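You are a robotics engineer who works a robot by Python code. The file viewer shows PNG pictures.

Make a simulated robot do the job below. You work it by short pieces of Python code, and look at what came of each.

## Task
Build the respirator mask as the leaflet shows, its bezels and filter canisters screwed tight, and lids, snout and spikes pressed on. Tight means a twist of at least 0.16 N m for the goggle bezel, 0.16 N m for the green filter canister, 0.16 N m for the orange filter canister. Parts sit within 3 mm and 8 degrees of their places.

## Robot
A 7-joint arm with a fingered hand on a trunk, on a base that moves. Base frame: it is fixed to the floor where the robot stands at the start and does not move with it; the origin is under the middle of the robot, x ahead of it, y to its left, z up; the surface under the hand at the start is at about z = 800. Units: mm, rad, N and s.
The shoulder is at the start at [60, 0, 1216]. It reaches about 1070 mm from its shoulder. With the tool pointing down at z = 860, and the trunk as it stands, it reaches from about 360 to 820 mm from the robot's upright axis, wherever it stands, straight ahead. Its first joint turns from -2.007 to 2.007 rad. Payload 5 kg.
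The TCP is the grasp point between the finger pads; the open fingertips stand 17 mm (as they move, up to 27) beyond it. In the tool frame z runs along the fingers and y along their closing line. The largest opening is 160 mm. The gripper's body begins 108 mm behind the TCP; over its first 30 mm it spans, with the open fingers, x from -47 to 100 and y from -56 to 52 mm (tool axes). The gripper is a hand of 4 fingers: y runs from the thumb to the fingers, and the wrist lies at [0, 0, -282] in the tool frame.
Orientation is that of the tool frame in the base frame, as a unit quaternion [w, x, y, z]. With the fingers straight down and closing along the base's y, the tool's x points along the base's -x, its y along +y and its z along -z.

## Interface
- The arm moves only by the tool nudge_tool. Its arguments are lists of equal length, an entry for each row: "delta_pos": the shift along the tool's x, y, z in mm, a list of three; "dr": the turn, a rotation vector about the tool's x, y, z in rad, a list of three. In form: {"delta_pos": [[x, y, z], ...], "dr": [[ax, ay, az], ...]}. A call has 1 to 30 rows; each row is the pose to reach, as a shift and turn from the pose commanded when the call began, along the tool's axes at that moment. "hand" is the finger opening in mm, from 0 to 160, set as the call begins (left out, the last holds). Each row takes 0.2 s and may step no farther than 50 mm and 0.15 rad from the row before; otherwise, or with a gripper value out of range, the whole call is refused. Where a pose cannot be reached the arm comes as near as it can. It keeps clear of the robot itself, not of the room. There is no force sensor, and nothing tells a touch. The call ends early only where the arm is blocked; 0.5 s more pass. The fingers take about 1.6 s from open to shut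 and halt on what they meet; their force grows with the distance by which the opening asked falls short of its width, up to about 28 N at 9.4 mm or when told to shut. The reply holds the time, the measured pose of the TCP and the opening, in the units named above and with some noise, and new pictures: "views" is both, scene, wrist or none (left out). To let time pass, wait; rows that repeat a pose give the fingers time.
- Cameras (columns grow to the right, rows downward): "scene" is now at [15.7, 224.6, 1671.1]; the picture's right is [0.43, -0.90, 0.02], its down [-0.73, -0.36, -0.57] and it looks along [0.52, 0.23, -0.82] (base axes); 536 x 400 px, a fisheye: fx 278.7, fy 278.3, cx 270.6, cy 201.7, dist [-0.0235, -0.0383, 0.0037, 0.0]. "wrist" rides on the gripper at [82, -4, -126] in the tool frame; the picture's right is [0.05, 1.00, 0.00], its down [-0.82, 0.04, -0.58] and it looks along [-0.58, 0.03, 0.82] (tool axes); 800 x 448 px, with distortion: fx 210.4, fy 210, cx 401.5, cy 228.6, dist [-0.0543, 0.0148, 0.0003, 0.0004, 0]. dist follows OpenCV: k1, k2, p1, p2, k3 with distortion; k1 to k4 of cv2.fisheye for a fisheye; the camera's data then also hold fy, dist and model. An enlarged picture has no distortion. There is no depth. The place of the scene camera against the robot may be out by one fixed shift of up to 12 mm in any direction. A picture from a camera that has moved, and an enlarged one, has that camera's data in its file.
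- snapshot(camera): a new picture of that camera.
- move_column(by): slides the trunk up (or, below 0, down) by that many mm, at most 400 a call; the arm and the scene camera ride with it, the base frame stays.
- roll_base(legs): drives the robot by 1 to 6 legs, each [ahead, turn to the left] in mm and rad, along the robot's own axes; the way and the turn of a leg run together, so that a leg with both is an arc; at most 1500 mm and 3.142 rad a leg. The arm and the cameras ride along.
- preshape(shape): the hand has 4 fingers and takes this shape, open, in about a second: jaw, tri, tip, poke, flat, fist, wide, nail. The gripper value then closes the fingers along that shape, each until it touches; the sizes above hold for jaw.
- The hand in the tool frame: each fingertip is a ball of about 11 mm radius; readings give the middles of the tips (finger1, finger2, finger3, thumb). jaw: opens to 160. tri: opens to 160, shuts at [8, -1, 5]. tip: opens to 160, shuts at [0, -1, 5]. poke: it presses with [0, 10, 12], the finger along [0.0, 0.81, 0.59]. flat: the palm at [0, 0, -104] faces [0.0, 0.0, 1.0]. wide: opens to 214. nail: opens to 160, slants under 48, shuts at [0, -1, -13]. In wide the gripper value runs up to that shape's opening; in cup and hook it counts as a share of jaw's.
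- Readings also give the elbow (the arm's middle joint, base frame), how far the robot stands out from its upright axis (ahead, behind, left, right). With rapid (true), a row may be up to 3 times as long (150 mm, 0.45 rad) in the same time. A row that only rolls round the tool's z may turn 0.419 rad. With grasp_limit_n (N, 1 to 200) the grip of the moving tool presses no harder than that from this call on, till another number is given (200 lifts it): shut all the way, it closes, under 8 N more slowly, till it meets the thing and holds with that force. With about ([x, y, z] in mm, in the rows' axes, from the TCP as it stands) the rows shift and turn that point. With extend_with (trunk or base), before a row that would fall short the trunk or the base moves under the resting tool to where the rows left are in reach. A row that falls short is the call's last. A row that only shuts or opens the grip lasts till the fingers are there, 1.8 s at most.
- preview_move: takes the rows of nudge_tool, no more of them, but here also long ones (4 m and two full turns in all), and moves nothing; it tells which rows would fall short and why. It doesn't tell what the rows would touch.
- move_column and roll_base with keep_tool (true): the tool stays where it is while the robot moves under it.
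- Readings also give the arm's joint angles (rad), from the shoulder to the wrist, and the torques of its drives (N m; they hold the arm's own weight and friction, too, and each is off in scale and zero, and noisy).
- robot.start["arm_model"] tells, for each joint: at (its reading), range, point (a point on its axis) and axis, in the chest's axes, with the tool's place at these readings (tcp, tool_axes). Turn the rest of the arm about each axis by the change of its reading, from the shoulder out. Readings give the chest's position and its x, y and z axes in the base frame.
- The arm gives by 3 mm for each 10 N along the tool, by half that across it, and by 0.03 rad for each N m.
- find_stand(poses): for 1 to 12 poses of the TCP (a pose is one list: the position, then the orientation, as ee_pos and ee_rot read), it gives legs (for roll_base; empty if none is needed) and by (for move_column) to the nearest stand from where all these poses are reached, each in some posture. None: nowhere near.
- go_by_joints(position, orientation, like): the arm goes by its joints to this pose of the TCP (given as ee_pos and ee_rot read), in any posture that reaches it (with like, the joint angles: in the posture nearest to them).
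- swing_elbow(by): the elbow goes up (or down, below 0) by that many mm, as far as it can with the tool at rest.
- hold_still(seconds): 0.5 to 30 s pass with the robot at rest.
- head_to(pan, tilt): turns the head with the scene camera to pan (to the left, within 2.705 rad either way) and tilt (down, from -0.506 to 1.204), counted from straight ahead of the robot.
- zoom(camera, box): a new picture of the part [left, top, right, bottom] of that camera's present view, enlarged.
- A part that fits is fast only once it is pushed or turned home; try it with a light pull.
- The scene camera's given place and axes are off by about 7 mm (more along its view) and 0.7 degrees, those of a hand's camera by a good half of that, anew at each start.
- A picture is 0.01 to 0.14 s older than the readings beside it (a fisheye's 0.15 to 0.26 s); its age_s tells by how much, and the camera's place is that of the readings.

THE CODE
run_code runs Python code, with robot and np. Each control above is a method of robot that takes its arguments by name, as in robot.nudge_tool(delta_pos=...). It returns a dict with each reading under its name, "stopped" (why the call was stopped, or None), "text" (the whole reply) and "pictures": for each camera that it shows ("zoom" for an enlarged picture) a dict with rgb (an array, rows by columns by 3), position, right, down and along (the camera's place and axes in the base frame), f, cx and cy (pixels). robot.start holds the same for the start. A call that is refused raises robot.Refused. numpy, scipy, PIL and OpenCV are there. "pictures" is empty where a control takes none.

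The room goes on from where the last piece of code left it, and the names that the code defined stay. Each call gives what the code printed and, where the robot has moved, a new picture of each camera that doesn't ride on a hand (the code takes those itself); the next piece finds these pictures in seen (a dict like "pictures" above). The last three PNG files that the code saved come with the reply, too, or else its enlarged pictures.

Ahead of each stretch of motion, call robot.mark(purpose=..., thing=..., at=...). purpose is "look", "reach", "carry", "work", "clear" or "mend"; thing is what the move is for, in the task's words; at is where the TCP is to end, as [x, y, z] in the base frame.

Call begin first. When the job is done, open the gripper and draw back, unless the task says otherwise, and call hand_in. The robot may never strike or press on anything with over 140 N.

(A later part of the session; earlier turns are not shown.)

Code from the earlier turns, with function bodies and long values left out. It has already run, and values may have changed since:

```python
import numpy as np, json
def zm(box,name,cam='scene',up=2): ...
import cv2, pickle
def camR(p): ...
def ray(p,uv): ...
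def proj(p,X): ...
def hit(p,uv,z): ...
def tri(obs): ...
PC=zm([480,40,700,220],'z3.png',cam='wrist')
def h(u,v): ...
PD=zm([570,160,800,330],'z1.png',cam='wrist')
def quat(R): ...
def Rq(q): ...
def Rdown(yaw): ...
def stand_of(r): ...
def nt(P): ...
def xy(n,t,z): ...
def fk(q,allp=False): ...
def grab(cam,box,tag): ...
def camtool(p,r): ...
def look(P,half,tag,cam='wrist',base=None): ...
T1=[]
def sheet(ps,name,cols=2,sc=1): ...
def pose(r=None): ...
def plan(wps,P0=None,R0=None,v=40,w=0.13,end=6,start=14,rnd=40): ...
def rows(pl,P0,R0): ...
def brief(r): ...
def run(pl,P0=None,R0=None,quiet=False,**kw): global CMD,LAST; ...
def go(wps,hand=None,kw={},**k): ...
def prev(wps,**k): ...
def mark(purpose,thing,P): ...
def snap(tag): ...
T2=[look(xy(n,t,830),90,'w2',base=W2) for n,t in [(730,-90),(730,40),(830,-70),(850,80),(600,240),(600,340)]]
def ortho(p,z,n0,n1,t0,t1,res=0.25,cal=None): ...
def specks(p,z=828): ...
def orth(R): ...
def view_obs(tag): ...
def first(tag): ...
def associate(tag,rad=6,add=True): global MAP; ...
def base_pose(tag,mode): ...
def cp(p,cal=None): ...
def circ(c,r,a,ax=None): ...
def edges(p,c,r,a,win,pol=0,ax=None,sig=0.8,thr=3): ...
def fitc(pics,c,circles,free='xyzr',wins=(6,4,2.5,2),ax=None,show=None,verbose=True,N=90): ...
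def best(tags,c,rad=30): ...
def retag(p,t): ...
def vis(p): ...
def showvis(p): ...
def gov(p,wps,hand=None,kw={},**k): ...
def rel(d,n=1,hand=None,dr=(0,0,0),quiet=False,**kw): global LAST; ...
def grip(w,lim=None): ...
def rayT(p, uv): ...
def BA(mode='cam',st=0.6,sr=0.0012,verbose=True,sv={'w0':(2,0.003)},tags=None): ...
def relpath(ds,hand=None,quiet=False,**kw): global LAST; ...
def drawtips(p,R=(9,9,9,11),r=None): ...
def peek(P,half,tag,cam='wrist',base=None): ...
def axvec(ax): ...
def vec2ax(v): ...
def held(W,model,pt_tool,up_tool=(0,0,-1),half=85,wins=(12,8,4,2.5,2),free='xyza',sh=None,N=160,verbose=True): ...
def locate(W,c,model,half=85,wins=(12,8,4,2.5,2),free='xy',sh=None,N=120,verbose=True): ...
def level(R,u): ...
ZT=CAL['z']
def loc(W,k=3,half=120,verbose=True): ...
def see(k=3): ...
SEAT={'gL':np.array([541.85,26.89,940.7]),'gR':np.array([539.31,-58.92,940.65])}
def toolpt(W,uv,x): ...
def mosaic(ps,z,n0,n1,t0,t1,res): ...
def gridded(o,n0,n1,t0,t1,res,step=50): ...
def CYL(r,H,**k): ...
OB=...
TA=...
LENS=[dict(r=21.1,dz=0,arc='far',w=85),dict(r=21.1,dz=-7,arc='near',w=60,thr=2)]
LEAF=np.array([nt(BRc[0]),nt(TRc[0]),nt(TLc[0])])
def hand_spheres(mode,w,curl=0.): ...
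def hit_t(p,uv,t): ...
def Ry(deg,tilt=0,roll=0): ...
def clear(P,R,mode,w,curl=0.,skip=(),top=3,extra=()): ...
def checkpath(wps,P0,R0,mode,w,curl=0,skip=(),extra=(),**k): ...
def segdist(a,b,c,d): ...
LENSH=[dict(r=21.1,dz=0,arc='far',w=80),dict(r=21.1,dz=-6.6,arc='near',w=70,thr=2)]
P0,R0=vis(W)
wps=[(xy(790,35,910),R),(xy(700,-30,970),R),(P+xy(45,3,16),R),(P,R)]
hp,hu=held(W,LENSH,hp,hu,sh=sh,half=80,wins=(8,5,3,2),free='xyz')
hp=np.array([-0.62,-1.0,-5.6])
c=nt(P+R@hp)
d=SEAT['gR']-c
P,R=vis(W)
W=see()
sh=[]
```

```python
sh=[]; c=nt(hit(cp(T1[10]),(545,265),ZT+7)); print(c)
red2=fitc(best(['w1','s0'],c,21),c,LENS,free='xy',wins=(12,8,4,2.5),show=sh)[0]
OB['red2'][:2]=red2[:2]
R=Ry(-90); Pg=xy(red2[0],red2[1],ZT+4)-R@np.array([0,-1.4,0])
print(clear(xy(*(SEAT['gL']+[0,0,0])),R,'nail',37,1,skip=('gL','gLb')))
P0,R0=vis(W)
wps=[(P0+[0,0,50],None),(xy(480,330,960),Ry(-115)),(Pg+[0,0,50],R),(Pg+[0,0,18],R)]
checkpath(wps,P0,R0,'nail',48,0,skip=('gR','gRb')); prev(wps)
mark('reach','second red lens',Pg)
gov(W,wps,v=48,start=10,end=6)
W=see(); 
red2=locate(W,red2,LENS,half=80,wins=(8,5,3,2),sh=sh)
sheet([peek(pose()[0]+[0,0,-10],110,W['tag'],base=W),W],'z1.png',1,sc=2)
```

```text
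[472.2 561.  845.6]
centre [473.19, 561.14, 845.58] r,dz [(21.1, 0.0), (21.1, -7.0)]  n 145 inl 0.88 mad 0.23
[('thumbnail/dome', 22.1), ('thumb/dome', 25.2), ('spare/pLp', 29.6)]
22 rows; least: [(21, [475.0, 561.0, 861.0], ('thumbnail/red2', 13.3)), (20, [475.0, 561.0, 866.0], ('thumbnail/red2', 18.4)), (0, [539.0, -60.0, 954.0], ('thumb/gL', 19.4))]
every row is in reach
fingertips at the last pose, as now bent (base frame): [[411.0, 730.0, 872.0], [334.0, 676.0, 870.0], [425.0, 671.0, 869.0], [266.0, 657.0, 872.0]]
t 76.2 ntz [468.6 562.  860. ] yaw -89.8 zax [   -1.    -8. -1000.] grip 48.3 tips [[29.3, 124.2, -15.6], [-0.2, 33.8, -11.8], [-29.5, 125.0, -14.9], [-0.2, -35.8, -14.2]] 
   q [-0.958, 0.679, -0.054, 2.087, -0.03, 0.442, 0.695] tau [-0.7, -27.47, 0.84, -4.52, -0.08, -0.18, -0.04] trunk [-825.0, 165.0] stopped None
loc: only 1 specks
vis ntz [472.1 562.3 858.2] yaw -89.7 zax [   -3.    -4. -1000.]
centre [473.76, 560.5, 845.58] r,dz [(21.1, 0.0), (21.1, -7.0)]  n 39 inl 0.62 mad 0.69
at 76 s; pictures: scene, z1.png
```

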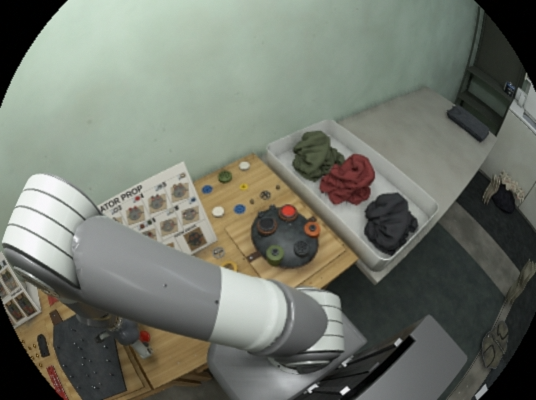

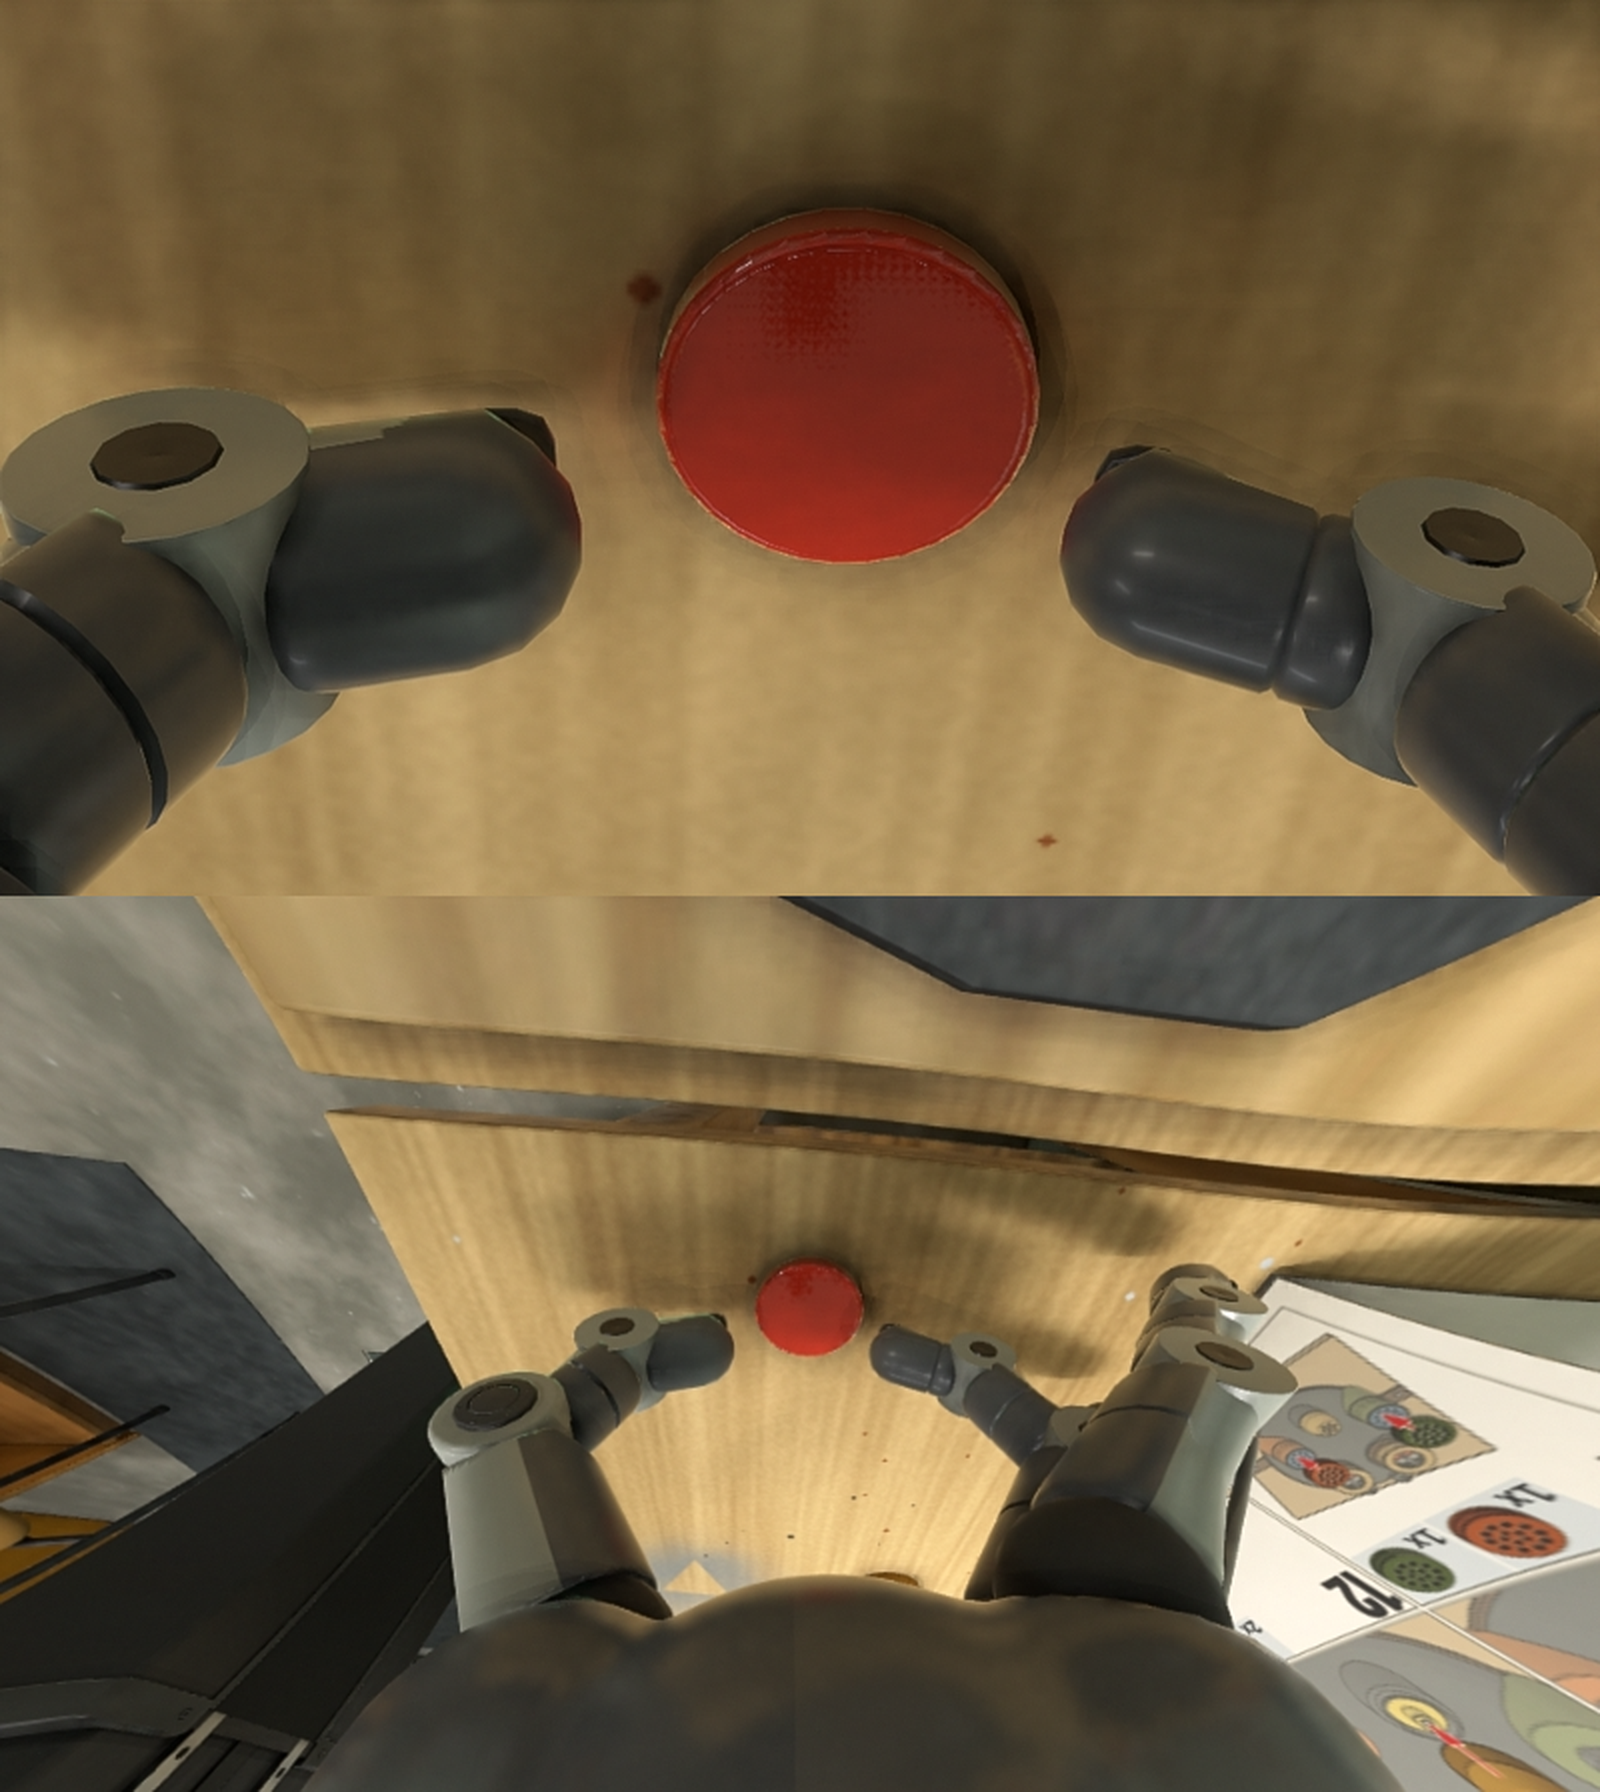

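```python
S2=[look(xy(*c),34,'s2',cam='scene') for c in [(500,-15,915),(740,-60,840),(760,60,840),(600,200,840)]]
sh=[]
LENS2=[dict(r=21.1,dz=0,arc='far',w=88,thr=1.5),dict(r=21.1,dz=-6.6,arc='near',w=88,thr=1.5)]
c=locate(W,red2,LENS2,half=67,wins=(8,5,3,2),sh=sh,free='xyz',N=200)
sheet(sh,'z1.png',1); sheet(S2[:1],'z2.png',1,sc=2)
```

```text
centre [474.26, 561.84, 847.61] r,dz [(21.1, 0.0), (21.1, -6.6)]  n 142 inl 0.70 mad 0.49
at 76 s; pictures: z1.png, z2.png
```

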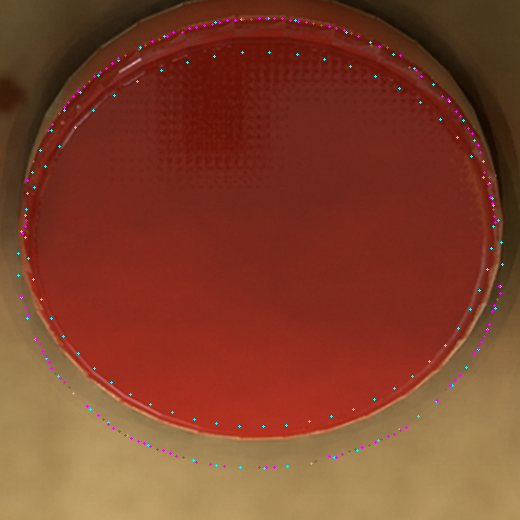

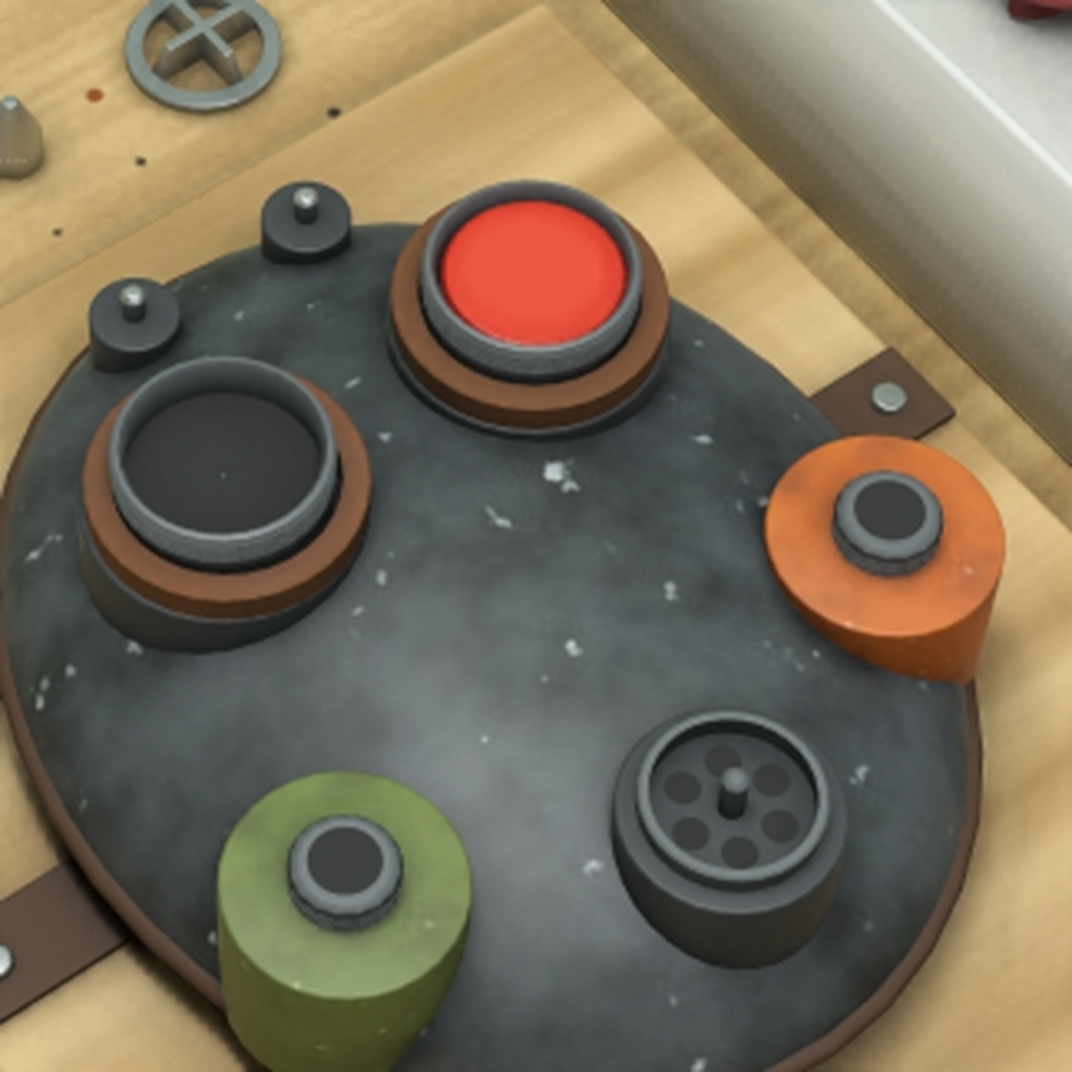

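```python
sh=[]
LENS2=[dict(r=21.1,dz=0,arc='far',w=88,thr=3,pol=(-0.3,1,0.6)),dict(r=21.1,dz=-6.6,arc='near',w=75,thr=2.5,pol=(-1,-0.3,0))]
c=locate(W,red2+[0,2.5,0],LENS2,half=80,wins=(14,8,5,3,2),sh=sh,free='xy',N=200)
c2=locate(W,c,LENS2,half=80,wins=(5,3,2),sh=sh,free='xyz',N=200)
sheet(sh,'z1.png',2)
```

```text
centre [474.19, 563.51, 845.58] r,dz [(21.1, 0.0), (21.1, -6.6)]  n 103 inl 0.81 mad 0.21
centre [474.2, 562.88, 844.06] r,dz [(21.1, 0.0), (21.1, -6.6)]  n 178 inl 0.86 mad 0.31
at 76 s; pictures: z1.png
```

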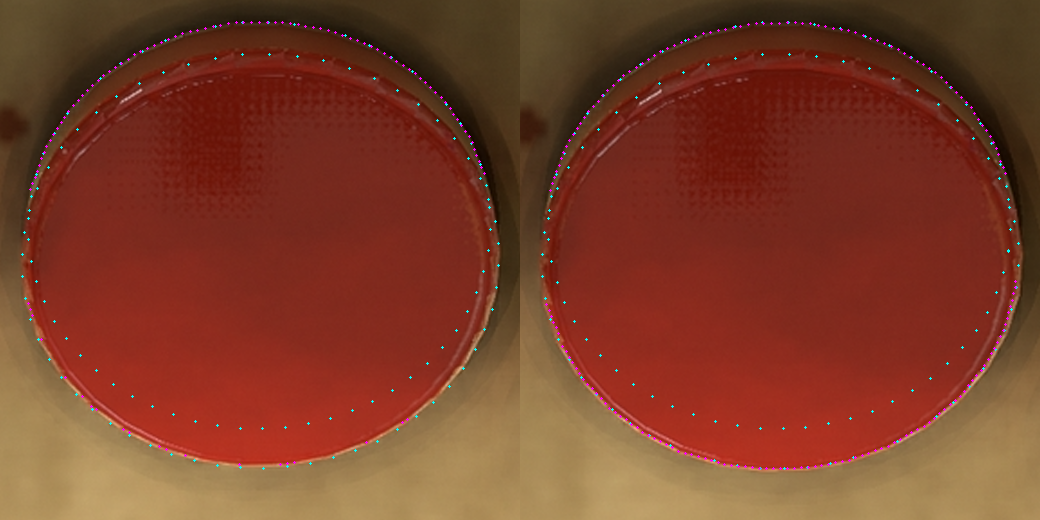

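```python
R=Ry(-90); Pg=xy(474.2,563.1,ZT+2.7)-R@np.array([0,-1.2,0])
gov(W,[(Pg,R)],v=7,start=4,end=2)
W=see(0); 
c=locate(W,[474.2,563.1,ZT+6.5],LENS2,half=80,wins=(14,8,5,3,2),free='xyz',N=200); P,R=vis(W); print('lens top in tool',R.T@(xy(*c)-P))
```

```text
t 77.6 ntz [474.4 561.5 841.5] yaw -89.9 zax [    4.     1. -1000.] grip 48.3 tips [[29.3, 124.2, -15.6], [-0.2, 33.8, -11.8], [-29.5, 125.0, -14.9], [-0.2, -35.8, -14.2]] 
   q [-0.946, 0.723, -0.047, 2.073, -0.014, 0.398, 0.698] tau [-1.49, -27.69, 0.52, -4.49, -0.13, -0.15, -0.01] trunk [-825.0, 165.0] stopped None
vis ntz [475.8 562.6 841.3] yaw -89.7 zax [    1.     1. -1000.]
centre [473.85, 562.16, 844.93] r,dz [(21.1, 0.0), (21.1, -6.6)]  n 175 inl 0.82 mad 0.35
lens top in tool [-0.4 -1.9 -3.6]
at 78 s; pictures: scene, 318_zoom.png
```

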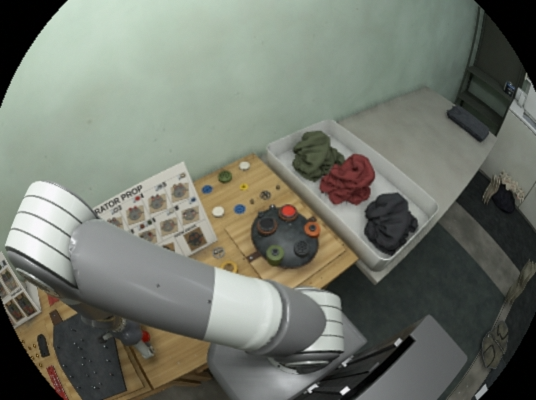

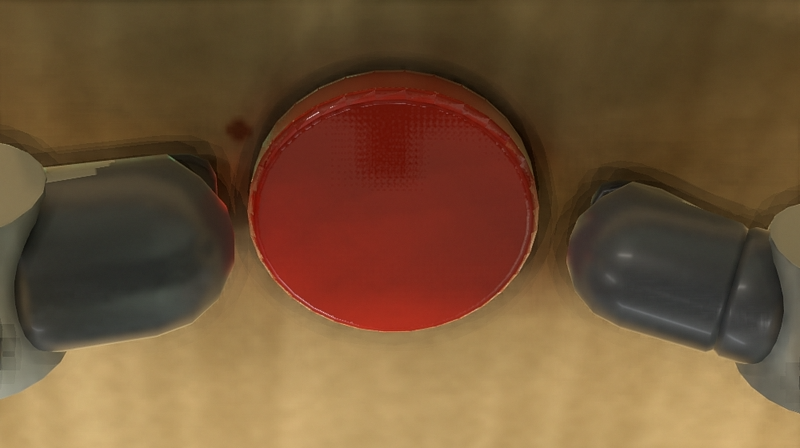

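```python
grip(30,6)
mark('carry','second red lens',xy(542,27,941))
relpath([(0,0,4),(0,-1,11),(0,-4,20),(0,-9,28)])
W=see(0); sh=[]
hp,hu=held(W,LENS2,[-0.4,-1,-3.8],sh=sh,half=80,wins=(14,8,5,3,2),free='xyz',N=200)
sheet([peek(pose()[0],80,W['tag'],base=W)]+sh,'z1.png',2)
```

```text
t 79.1 ntz [474.9 560.8 843. ] yaw -89.8 zax [    6.     2. -1000.] grip 33.2 tips [[30.7, 113.3, -5.3], [0.1, 27.3, -12.5], [-30.2, 113.3, -6.3], [-0.3, -31.7, -13.9]] 
   q [-0.949, 0.721, -0.051, 2.075, -0.014, 0.396, 0.7] tau [-1.65, -26.01, 1.45, -3.35, -0.1, 0.3, -0.05] trunk [-825.0, 165.0] stopped None
t 80.4 ntz [473.2 552.5 870.6] yaw -89.9 zax [    5.     4. -1000.] grip 33.2 tips [[30.1, 99.3, 3.3], [0.1, 27.3, -12.5], [-29.8, 97.5, 4.1], [-0.3, -31.7, -13.9]] 
   q [-0.937, 0.644, -0.054, 2.112, -0.031, 0.443, 0.675] tau [-1.35, -25.57, 0.32, -5.04, -0.24, 0.0, -0.03] trunk [-825.0, 165.0] stopped None
vis ntz [475.3 552.4 871.8] yaw -89.8 zax [    4.     3. -1000.]
centre [473.77, 551.93, 874.75] r,dz [(21.1, 0.0), (21.1, -6.6)]  n 144 inl 0.87 mad 0.31
   in tool [-0.46, -1.55, -2.93] up [-0.0, -0.0, -1.0]
at 80 s; pictures: scene, z1.png
```

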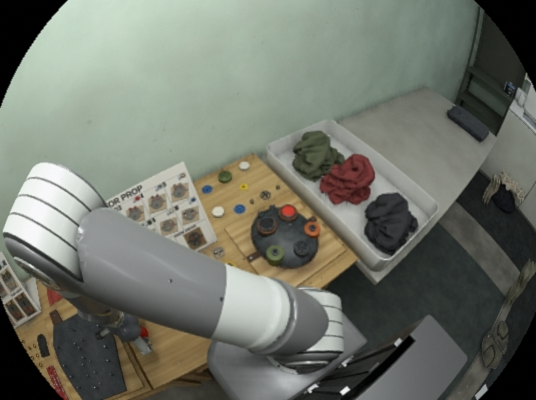

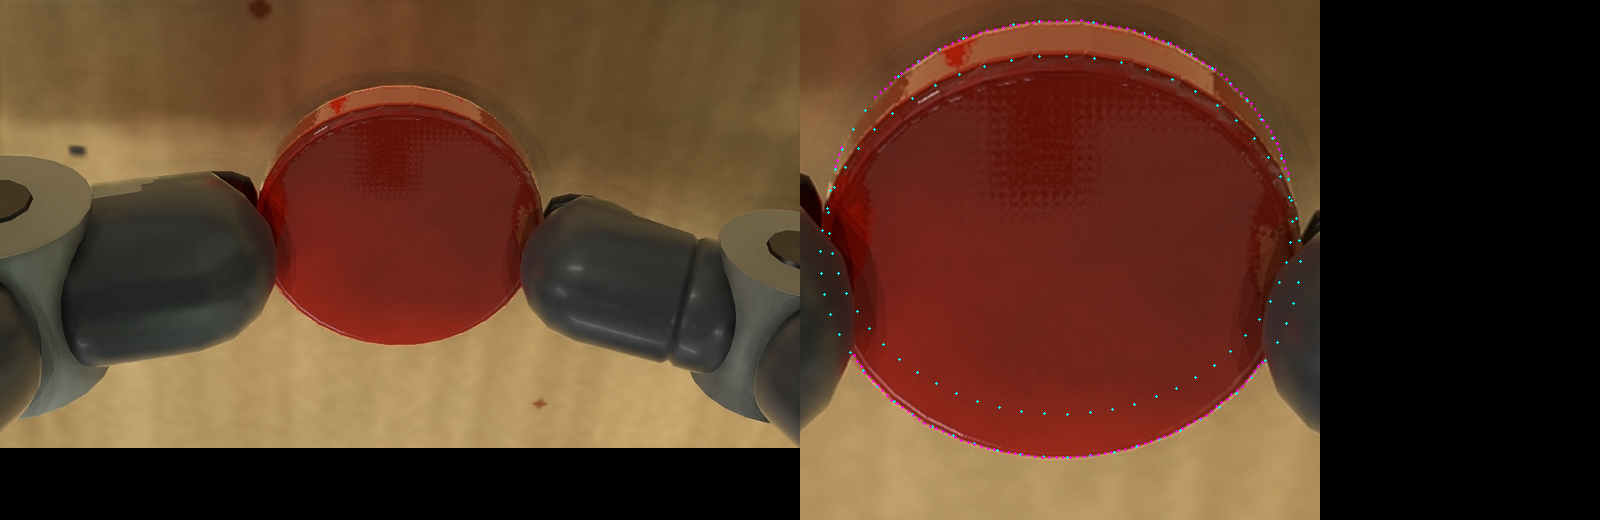

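```python
OB.pop('red2')
R=Ry(-90); P=xy(*(SEAT['gL']+[0,0,7+4]))-R@hp
P0,R0=vis(W)
wps=[(xy(485,440,950),R),(xy(525,130,985),R),(P+xy(-3,25,14),R),(P,R)]
checkpath(wps,P0,R0,'nail',37,1,skip=('gL',))
gov(W,wps,v=45,start=10,end=3)
W=see(); sh=[]
hp,hu=held(W,LENSH,hp,hu,sh=sh,half=80,wins=(8,5,3,2),free='xyz')
sheet([peek(pose()[0],80,W['tag'],base=W)]+sh,'z1.png',2)
```

```text
18 rows; least: [(17, [543.0, 27.0, 949.0], ('thumbnail/gLb', 18.0)), (16, [543.0, 32.0, 952.0], ('thumbnail/gLb', 20.8)), (15, [542.0, 41.0, 957.0], ('thumbnail/gLb', 25.7))]
t 84.3 ntz [540.2  27.5 948.1] yaw -90.4 zax [   -3.    -2. -1000.] grip 33.3 tips [[30.1, 99.3, 3.3], [0.0, 26.6, -12.2], [-29.8, 97.5, 4.1], [-0.3, -31.7, -13.9]] 
   q [0.204, 0.405, -0.26, 2.264, 0.061, 0.572, -0.796] tau [-1.13, -22.2, -0.16, -5.55, -0.08, -0.05, -0.03] trunk [-825.0, 165.0] stopped None
loc 15 specks, good 15 shift [-1.5 -0.5  0.2] [-1.1  0.9 -1.4] sd [0.1, 0.16, 0.05]
vis ntz [541.   28.2 947.4] yaw -90.2 zax [   -3.    -4. -1000.]
centre [539.61, 28.15, 951.16] r,dz [(21.1, 0.0), (21.1, -6.6)]  n 119 inl 0.97 mad 0.25
   in tool [-0.08, -1.36, -3.74] up [-0.0, 0.0, -1.0]
at 84 s; pictures: scene, z1.png
```

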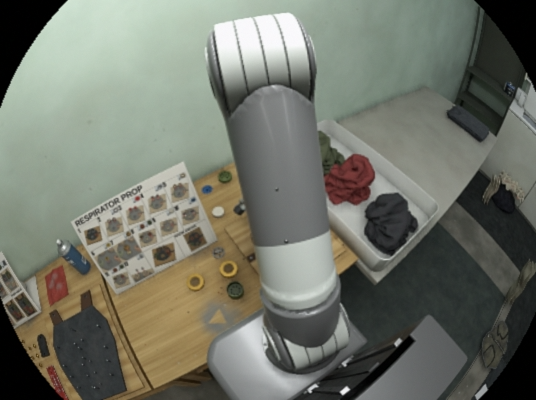

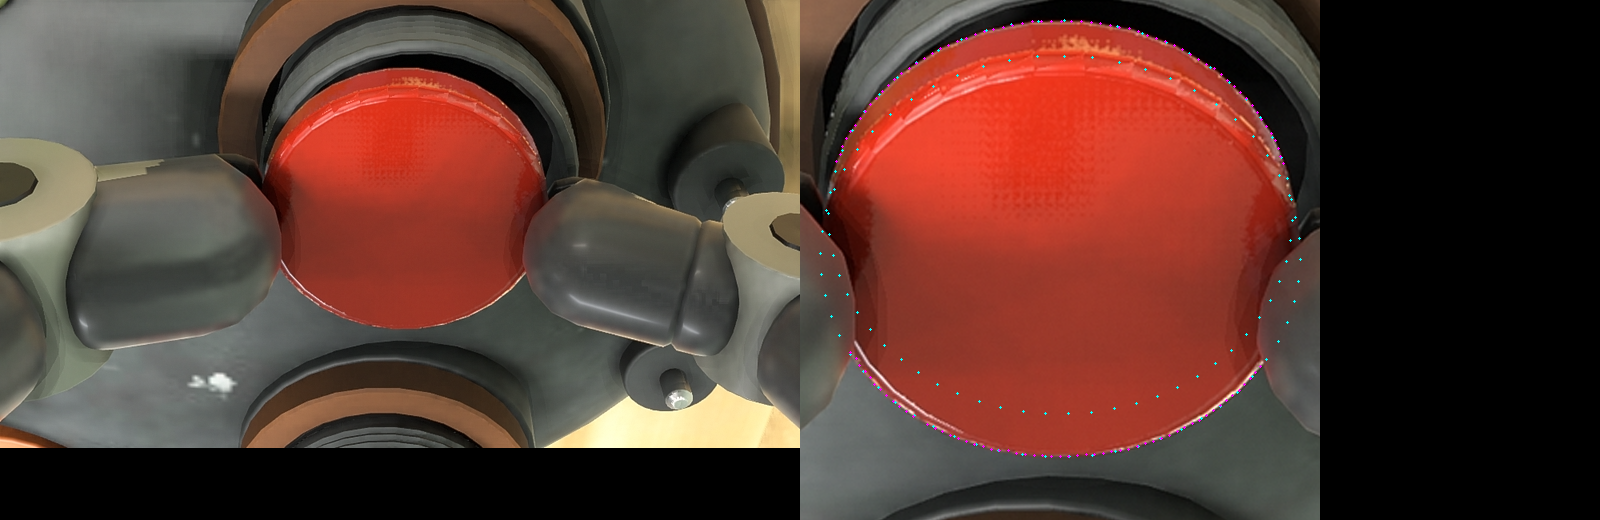

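```python
P,R=vis(W); c=nt(P+R@hp); d=SEAT['gL']+[0,0,8.2]-c; print(d)
relpath([d*[0.7,0.7,0.5],d])
W=see(); P,R=vis(W); c=nt(P+R@hp); print('lens',c)
d=SEAT['gL']-c; d[2]=SEAT['gL'][2]+0.6-nt(P)[2]; print(d)
if np.hypot(d[0],d[1])<1.6:
    relpath([d*[1,1,0.3],d*[1,1,0.7],d])
    W=see(); P,R=vis(W); print('lens',nt(P+R@hp))
sheet([peek(pose()[0],80,W['tag'],base=W)],'z1.png',1,sc=2)
```

```text
[ 2.2 -1.3 -2.3]
t 84.9 ntz [542.2  26.9 943.3] yaw -90.4 zax [   -4.    -5. -1000.] grip 33.3 tips [[30.1, 99.3, 3.3], [0.0, 26.6, -12.2], [-29.8, 97.5, 4.1], [-0.3, -31.7, -13.9]] 
   q [0.208, 0.415, -0.257, 2.257, 0.066, 0.567, -0.798] tau [-0.58, -21.42, 0.16, -6.1, -0.01, -0.16, -0.09] trunk [-825.0, 165.0] stopped None
loc 22 specks, good 22 shift [-0.   0.4  0.4] [-0.1  0.6 -0.8] sd [0.08, 0.17, 0.14]
vis ntz [543.   26.9 944.4] yaw -90.3 zax [   -2.    -5. -1000.]
lens [541.6  26.9 948.2]
[ 0.2 -0.  -3.1]
t 85.7 ntz [543.2  26.  942.2] yaw -90.4 zax [   -3.    -2. -1000.] grip 33.2 tips [[30.1, 99.3, 3.3], [0.0, 26.6, -12.2], [-29.8, 97.5, 4.1], [-0.3, -31.7, -13.9]] 
   q [0.211, 0.424, -0.253, 2.253, 0.07, 0.562, -0.798] tau [-0.76, -22.45, -0.51, -7.05, -0.17, -0.69, -0.08] trunk [-825.0, 165.0] stopped None
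loc 18 specks, good 18 shift [-0.3 -0.   0.3] [-1.2 -0.6 -1.1] sd [0.09, 0.18, 0.12]
vis ntz [544.   26.7 942. ] yaw -90.3 zax [   -3.    -4. -1000.]
lens [542.6  26.6 945.7]
at 86 s; pictures: scene, z1.png
```

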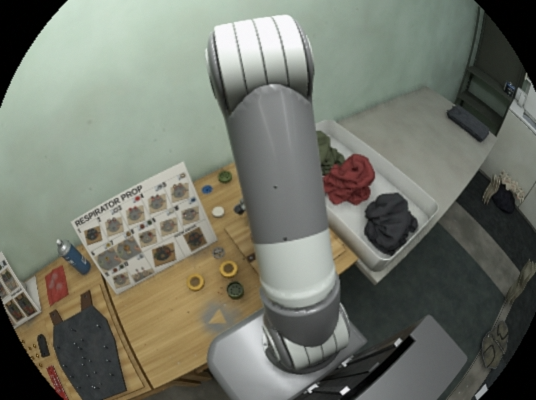

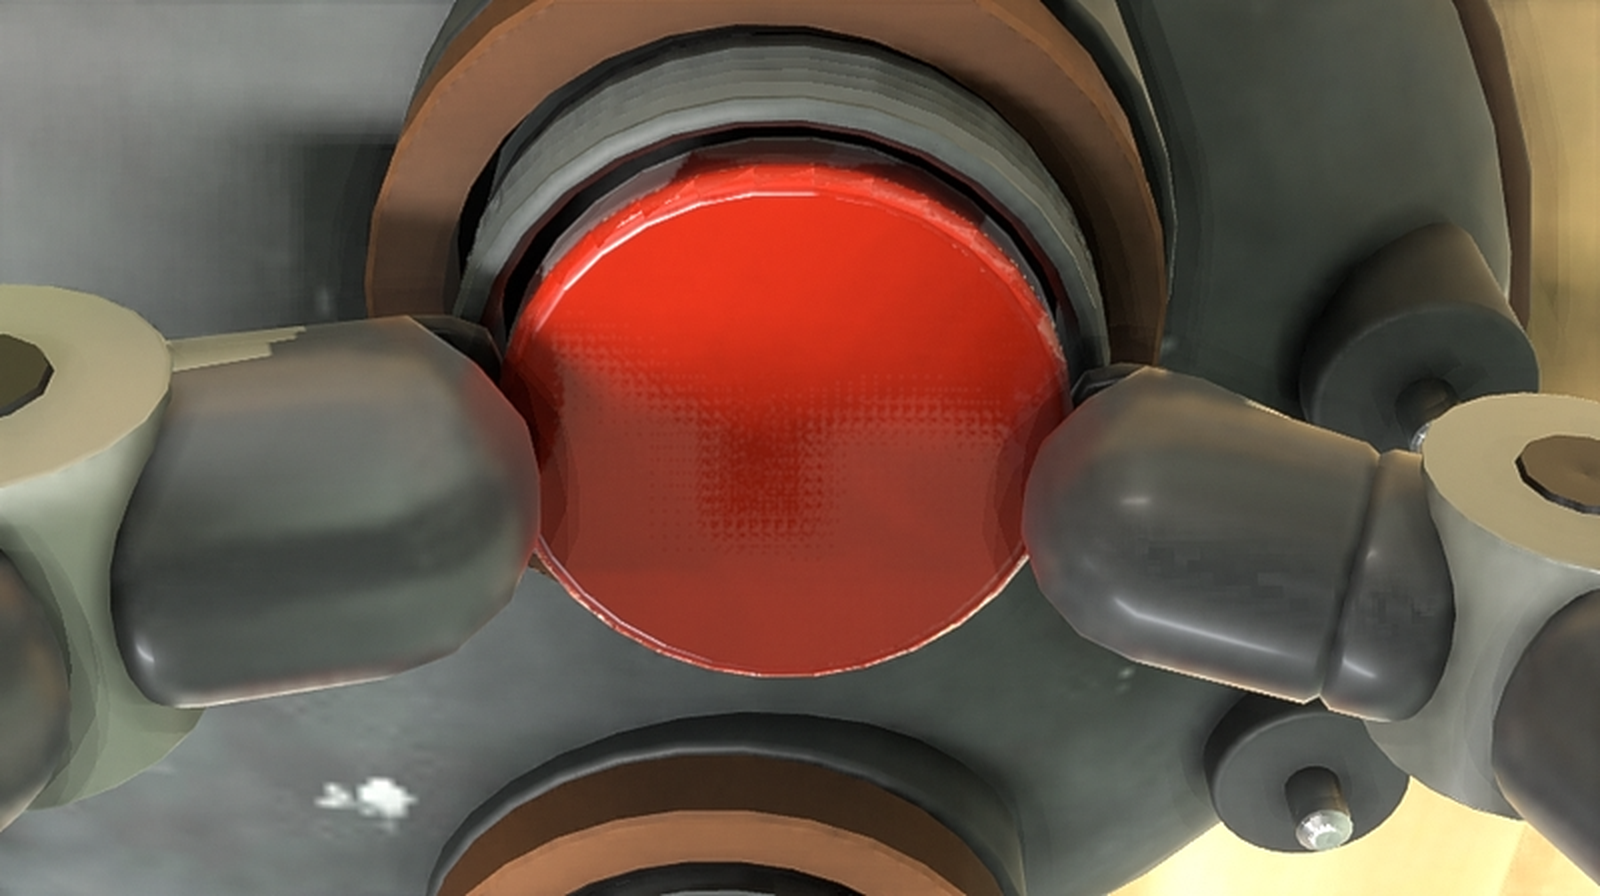

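```python
mark('clear','second red lens',xy(542,27,975))
grip(44,200)
W=see(); sh=[]
locate(W,SEAT['gL']+[0,0,-12+7.1],[dict(r=21.1,dz=0,arc='far',w=80)],half=80,free='xy',wins=(8,5,3,2),sh=sh)
u=LEAF[1]-LEAF[0];v=LEAF[2]-LEAF[1]
def leafimg(p,s0,s1,t0,t1,res=0.12):
    S,T=np.meshgrid(np.arange(s1,s0,-res),np.arange(t1,t0,-res),indexing='ij')
    X=LEAF[0]+S[...,None]*u/np.linalg.norm(u)+T[...,None]*v/np.linalg.norm(v); X=X.reshape(-1,3); X=np.array(xy(X[:,0],X[:,1],X[:,2])).T
    uv=proj(cp(p),X).reshape(S.shape+(2,)).astype(np.float32); return cv2.remap(p['rgb'],uv[...,0],uv[...,1],cv2.INTER_CUBIC)
sheet([peek(pose()[0],80,W['tag'],base=W)]+sh,'z1.png',2)
sheet([leafimg(retag(PD,'w0'),5,90,20,100),leafimg(retag(PC,'w0'),5,90,20,100),leafimg(T2[5],5,90,20,100),leafimg(retag(PD,'w0'),5,90,130,210)],'z2.png',2)
```

```text
t 87.0 ntz [543.5  25.  941.8] yaw -90.4 zax [   -1.    -6. -1000.] grip 46.5 tips [[30.0, 121.6, -12.3], [0.4, 32.0, -12.5], [-29.4, 118.9, -8.8], [0.3, -35.3, -13.0]] 
   q [0.213, 0.426, -0.253, 2.251, 0.072, 0.56, -0.799] tau [-1.09, -22.1, -0.07, -5.74, -0.11, -0.04, -0.07] trunk [-825.0, 165.0] stopped None
loc 17 specks, good 17 shift [-1.3 -0.1 -0.1] [-0.2  0.5 -1.8] sd [0.08, 0.17, 0.13]
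vis ntz [544.7  25.7 941.4] yaw -90.3 zax [   -1.    -5. -1000.]
centre [541.71, 27.08, 935.8] r,dz [(21.1, 0.0)]  n 51 inl 0.80 mad 0.32
at 87 s; pictures: scene, z1.png, z2.png
```

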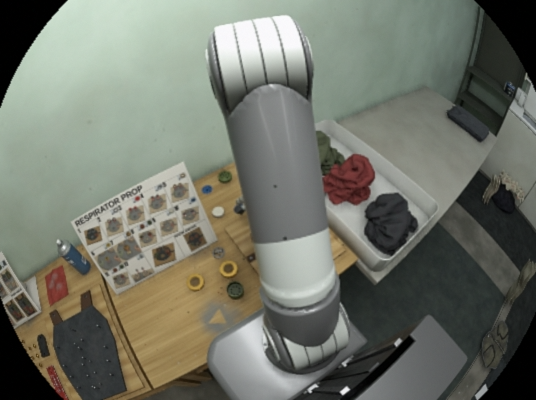

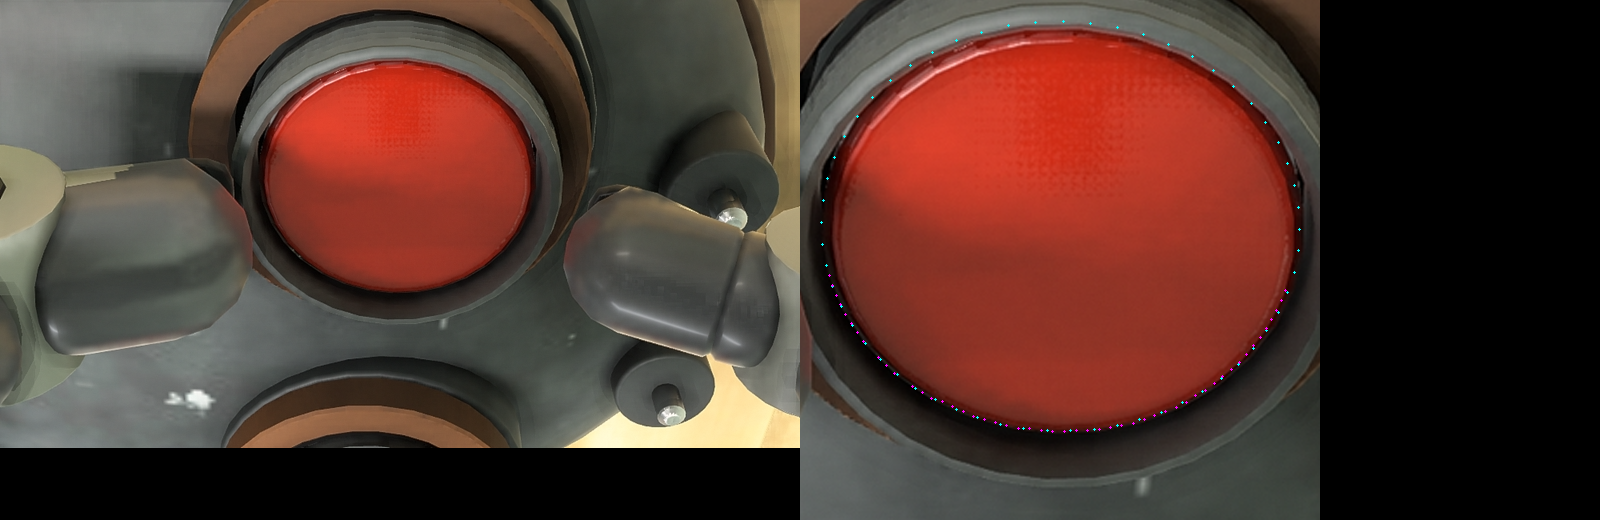

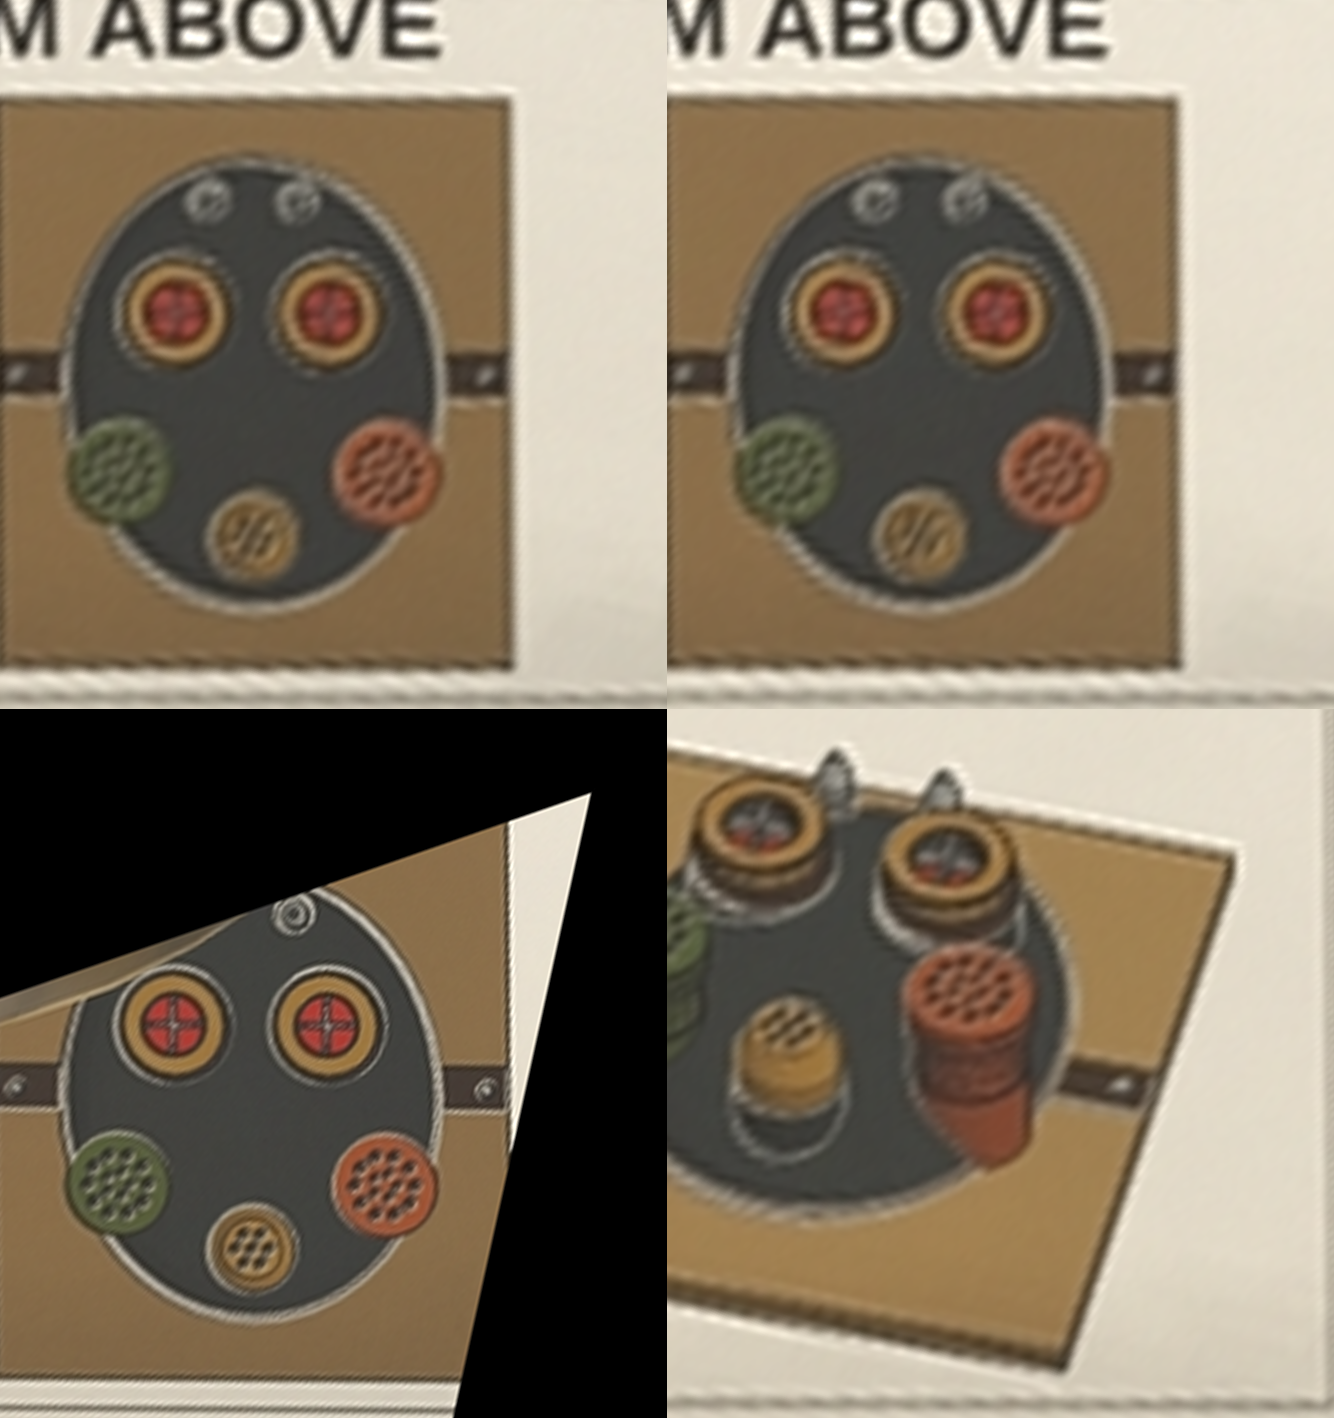

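```python
sh=[]
GR=[dict(r=21.1,dz=0,arc='far',w=85),dict(r=21.1,dz=0,arc='near',w=60,thr=2),dict(r=16.5,dz=0,arc='near',w=85)]
g1=fitc([cp(TA[3]),cp(T2[0]),cp(T1[2])]+best(['s0'],[704,-86,841],21),[704,-86,ZT+3],GR,wins=(9,6,4,2.5,2),show=sh)
g2=fitc([cp(T2[4]),cp(T1[7])]+best(['w0','s0'],[596,192,841],21),[596,192,ZT+3],GR,wins=(9,6,4,2.5,2),show=sh)
sheet(sh,'z1.png',4,sc=0.8)
os_=[]
for ps,c in (([TA[3],T2[0],T1[2]],g1[0]),([T2[4],T1[7],best(['w0'],[596,192,841],21)[0]],g2[0])):
    for z in (9,11,13):
        o=np.mean([ortho(cp(p),ZT+z,c[0]-25,c[0]+25,c[1]-25,c[1]+25,0.1) for p in ps],0).astype(np.uint8); cv2.drawMarker(o,(250,250),(255,0,0),0,500,1); os_.append(o)
sheet(os_,'z2.png',3)
```

```text
centre [703.7, -85.22, 842.47] r,dz [(20.7, 0.0), (20.77, 0.0), (16.38, 0.0)]  n 453 inl 0.86 mad 0.22
centre [597.0, 191.92, 842.49] r,dz [(20.68, 0.0), (20.76, 0.0), (16.36, 0.0)]  n 451 inl 0.90 mad 0.14
at 87 s; pictures: z1.png, z2.png
```

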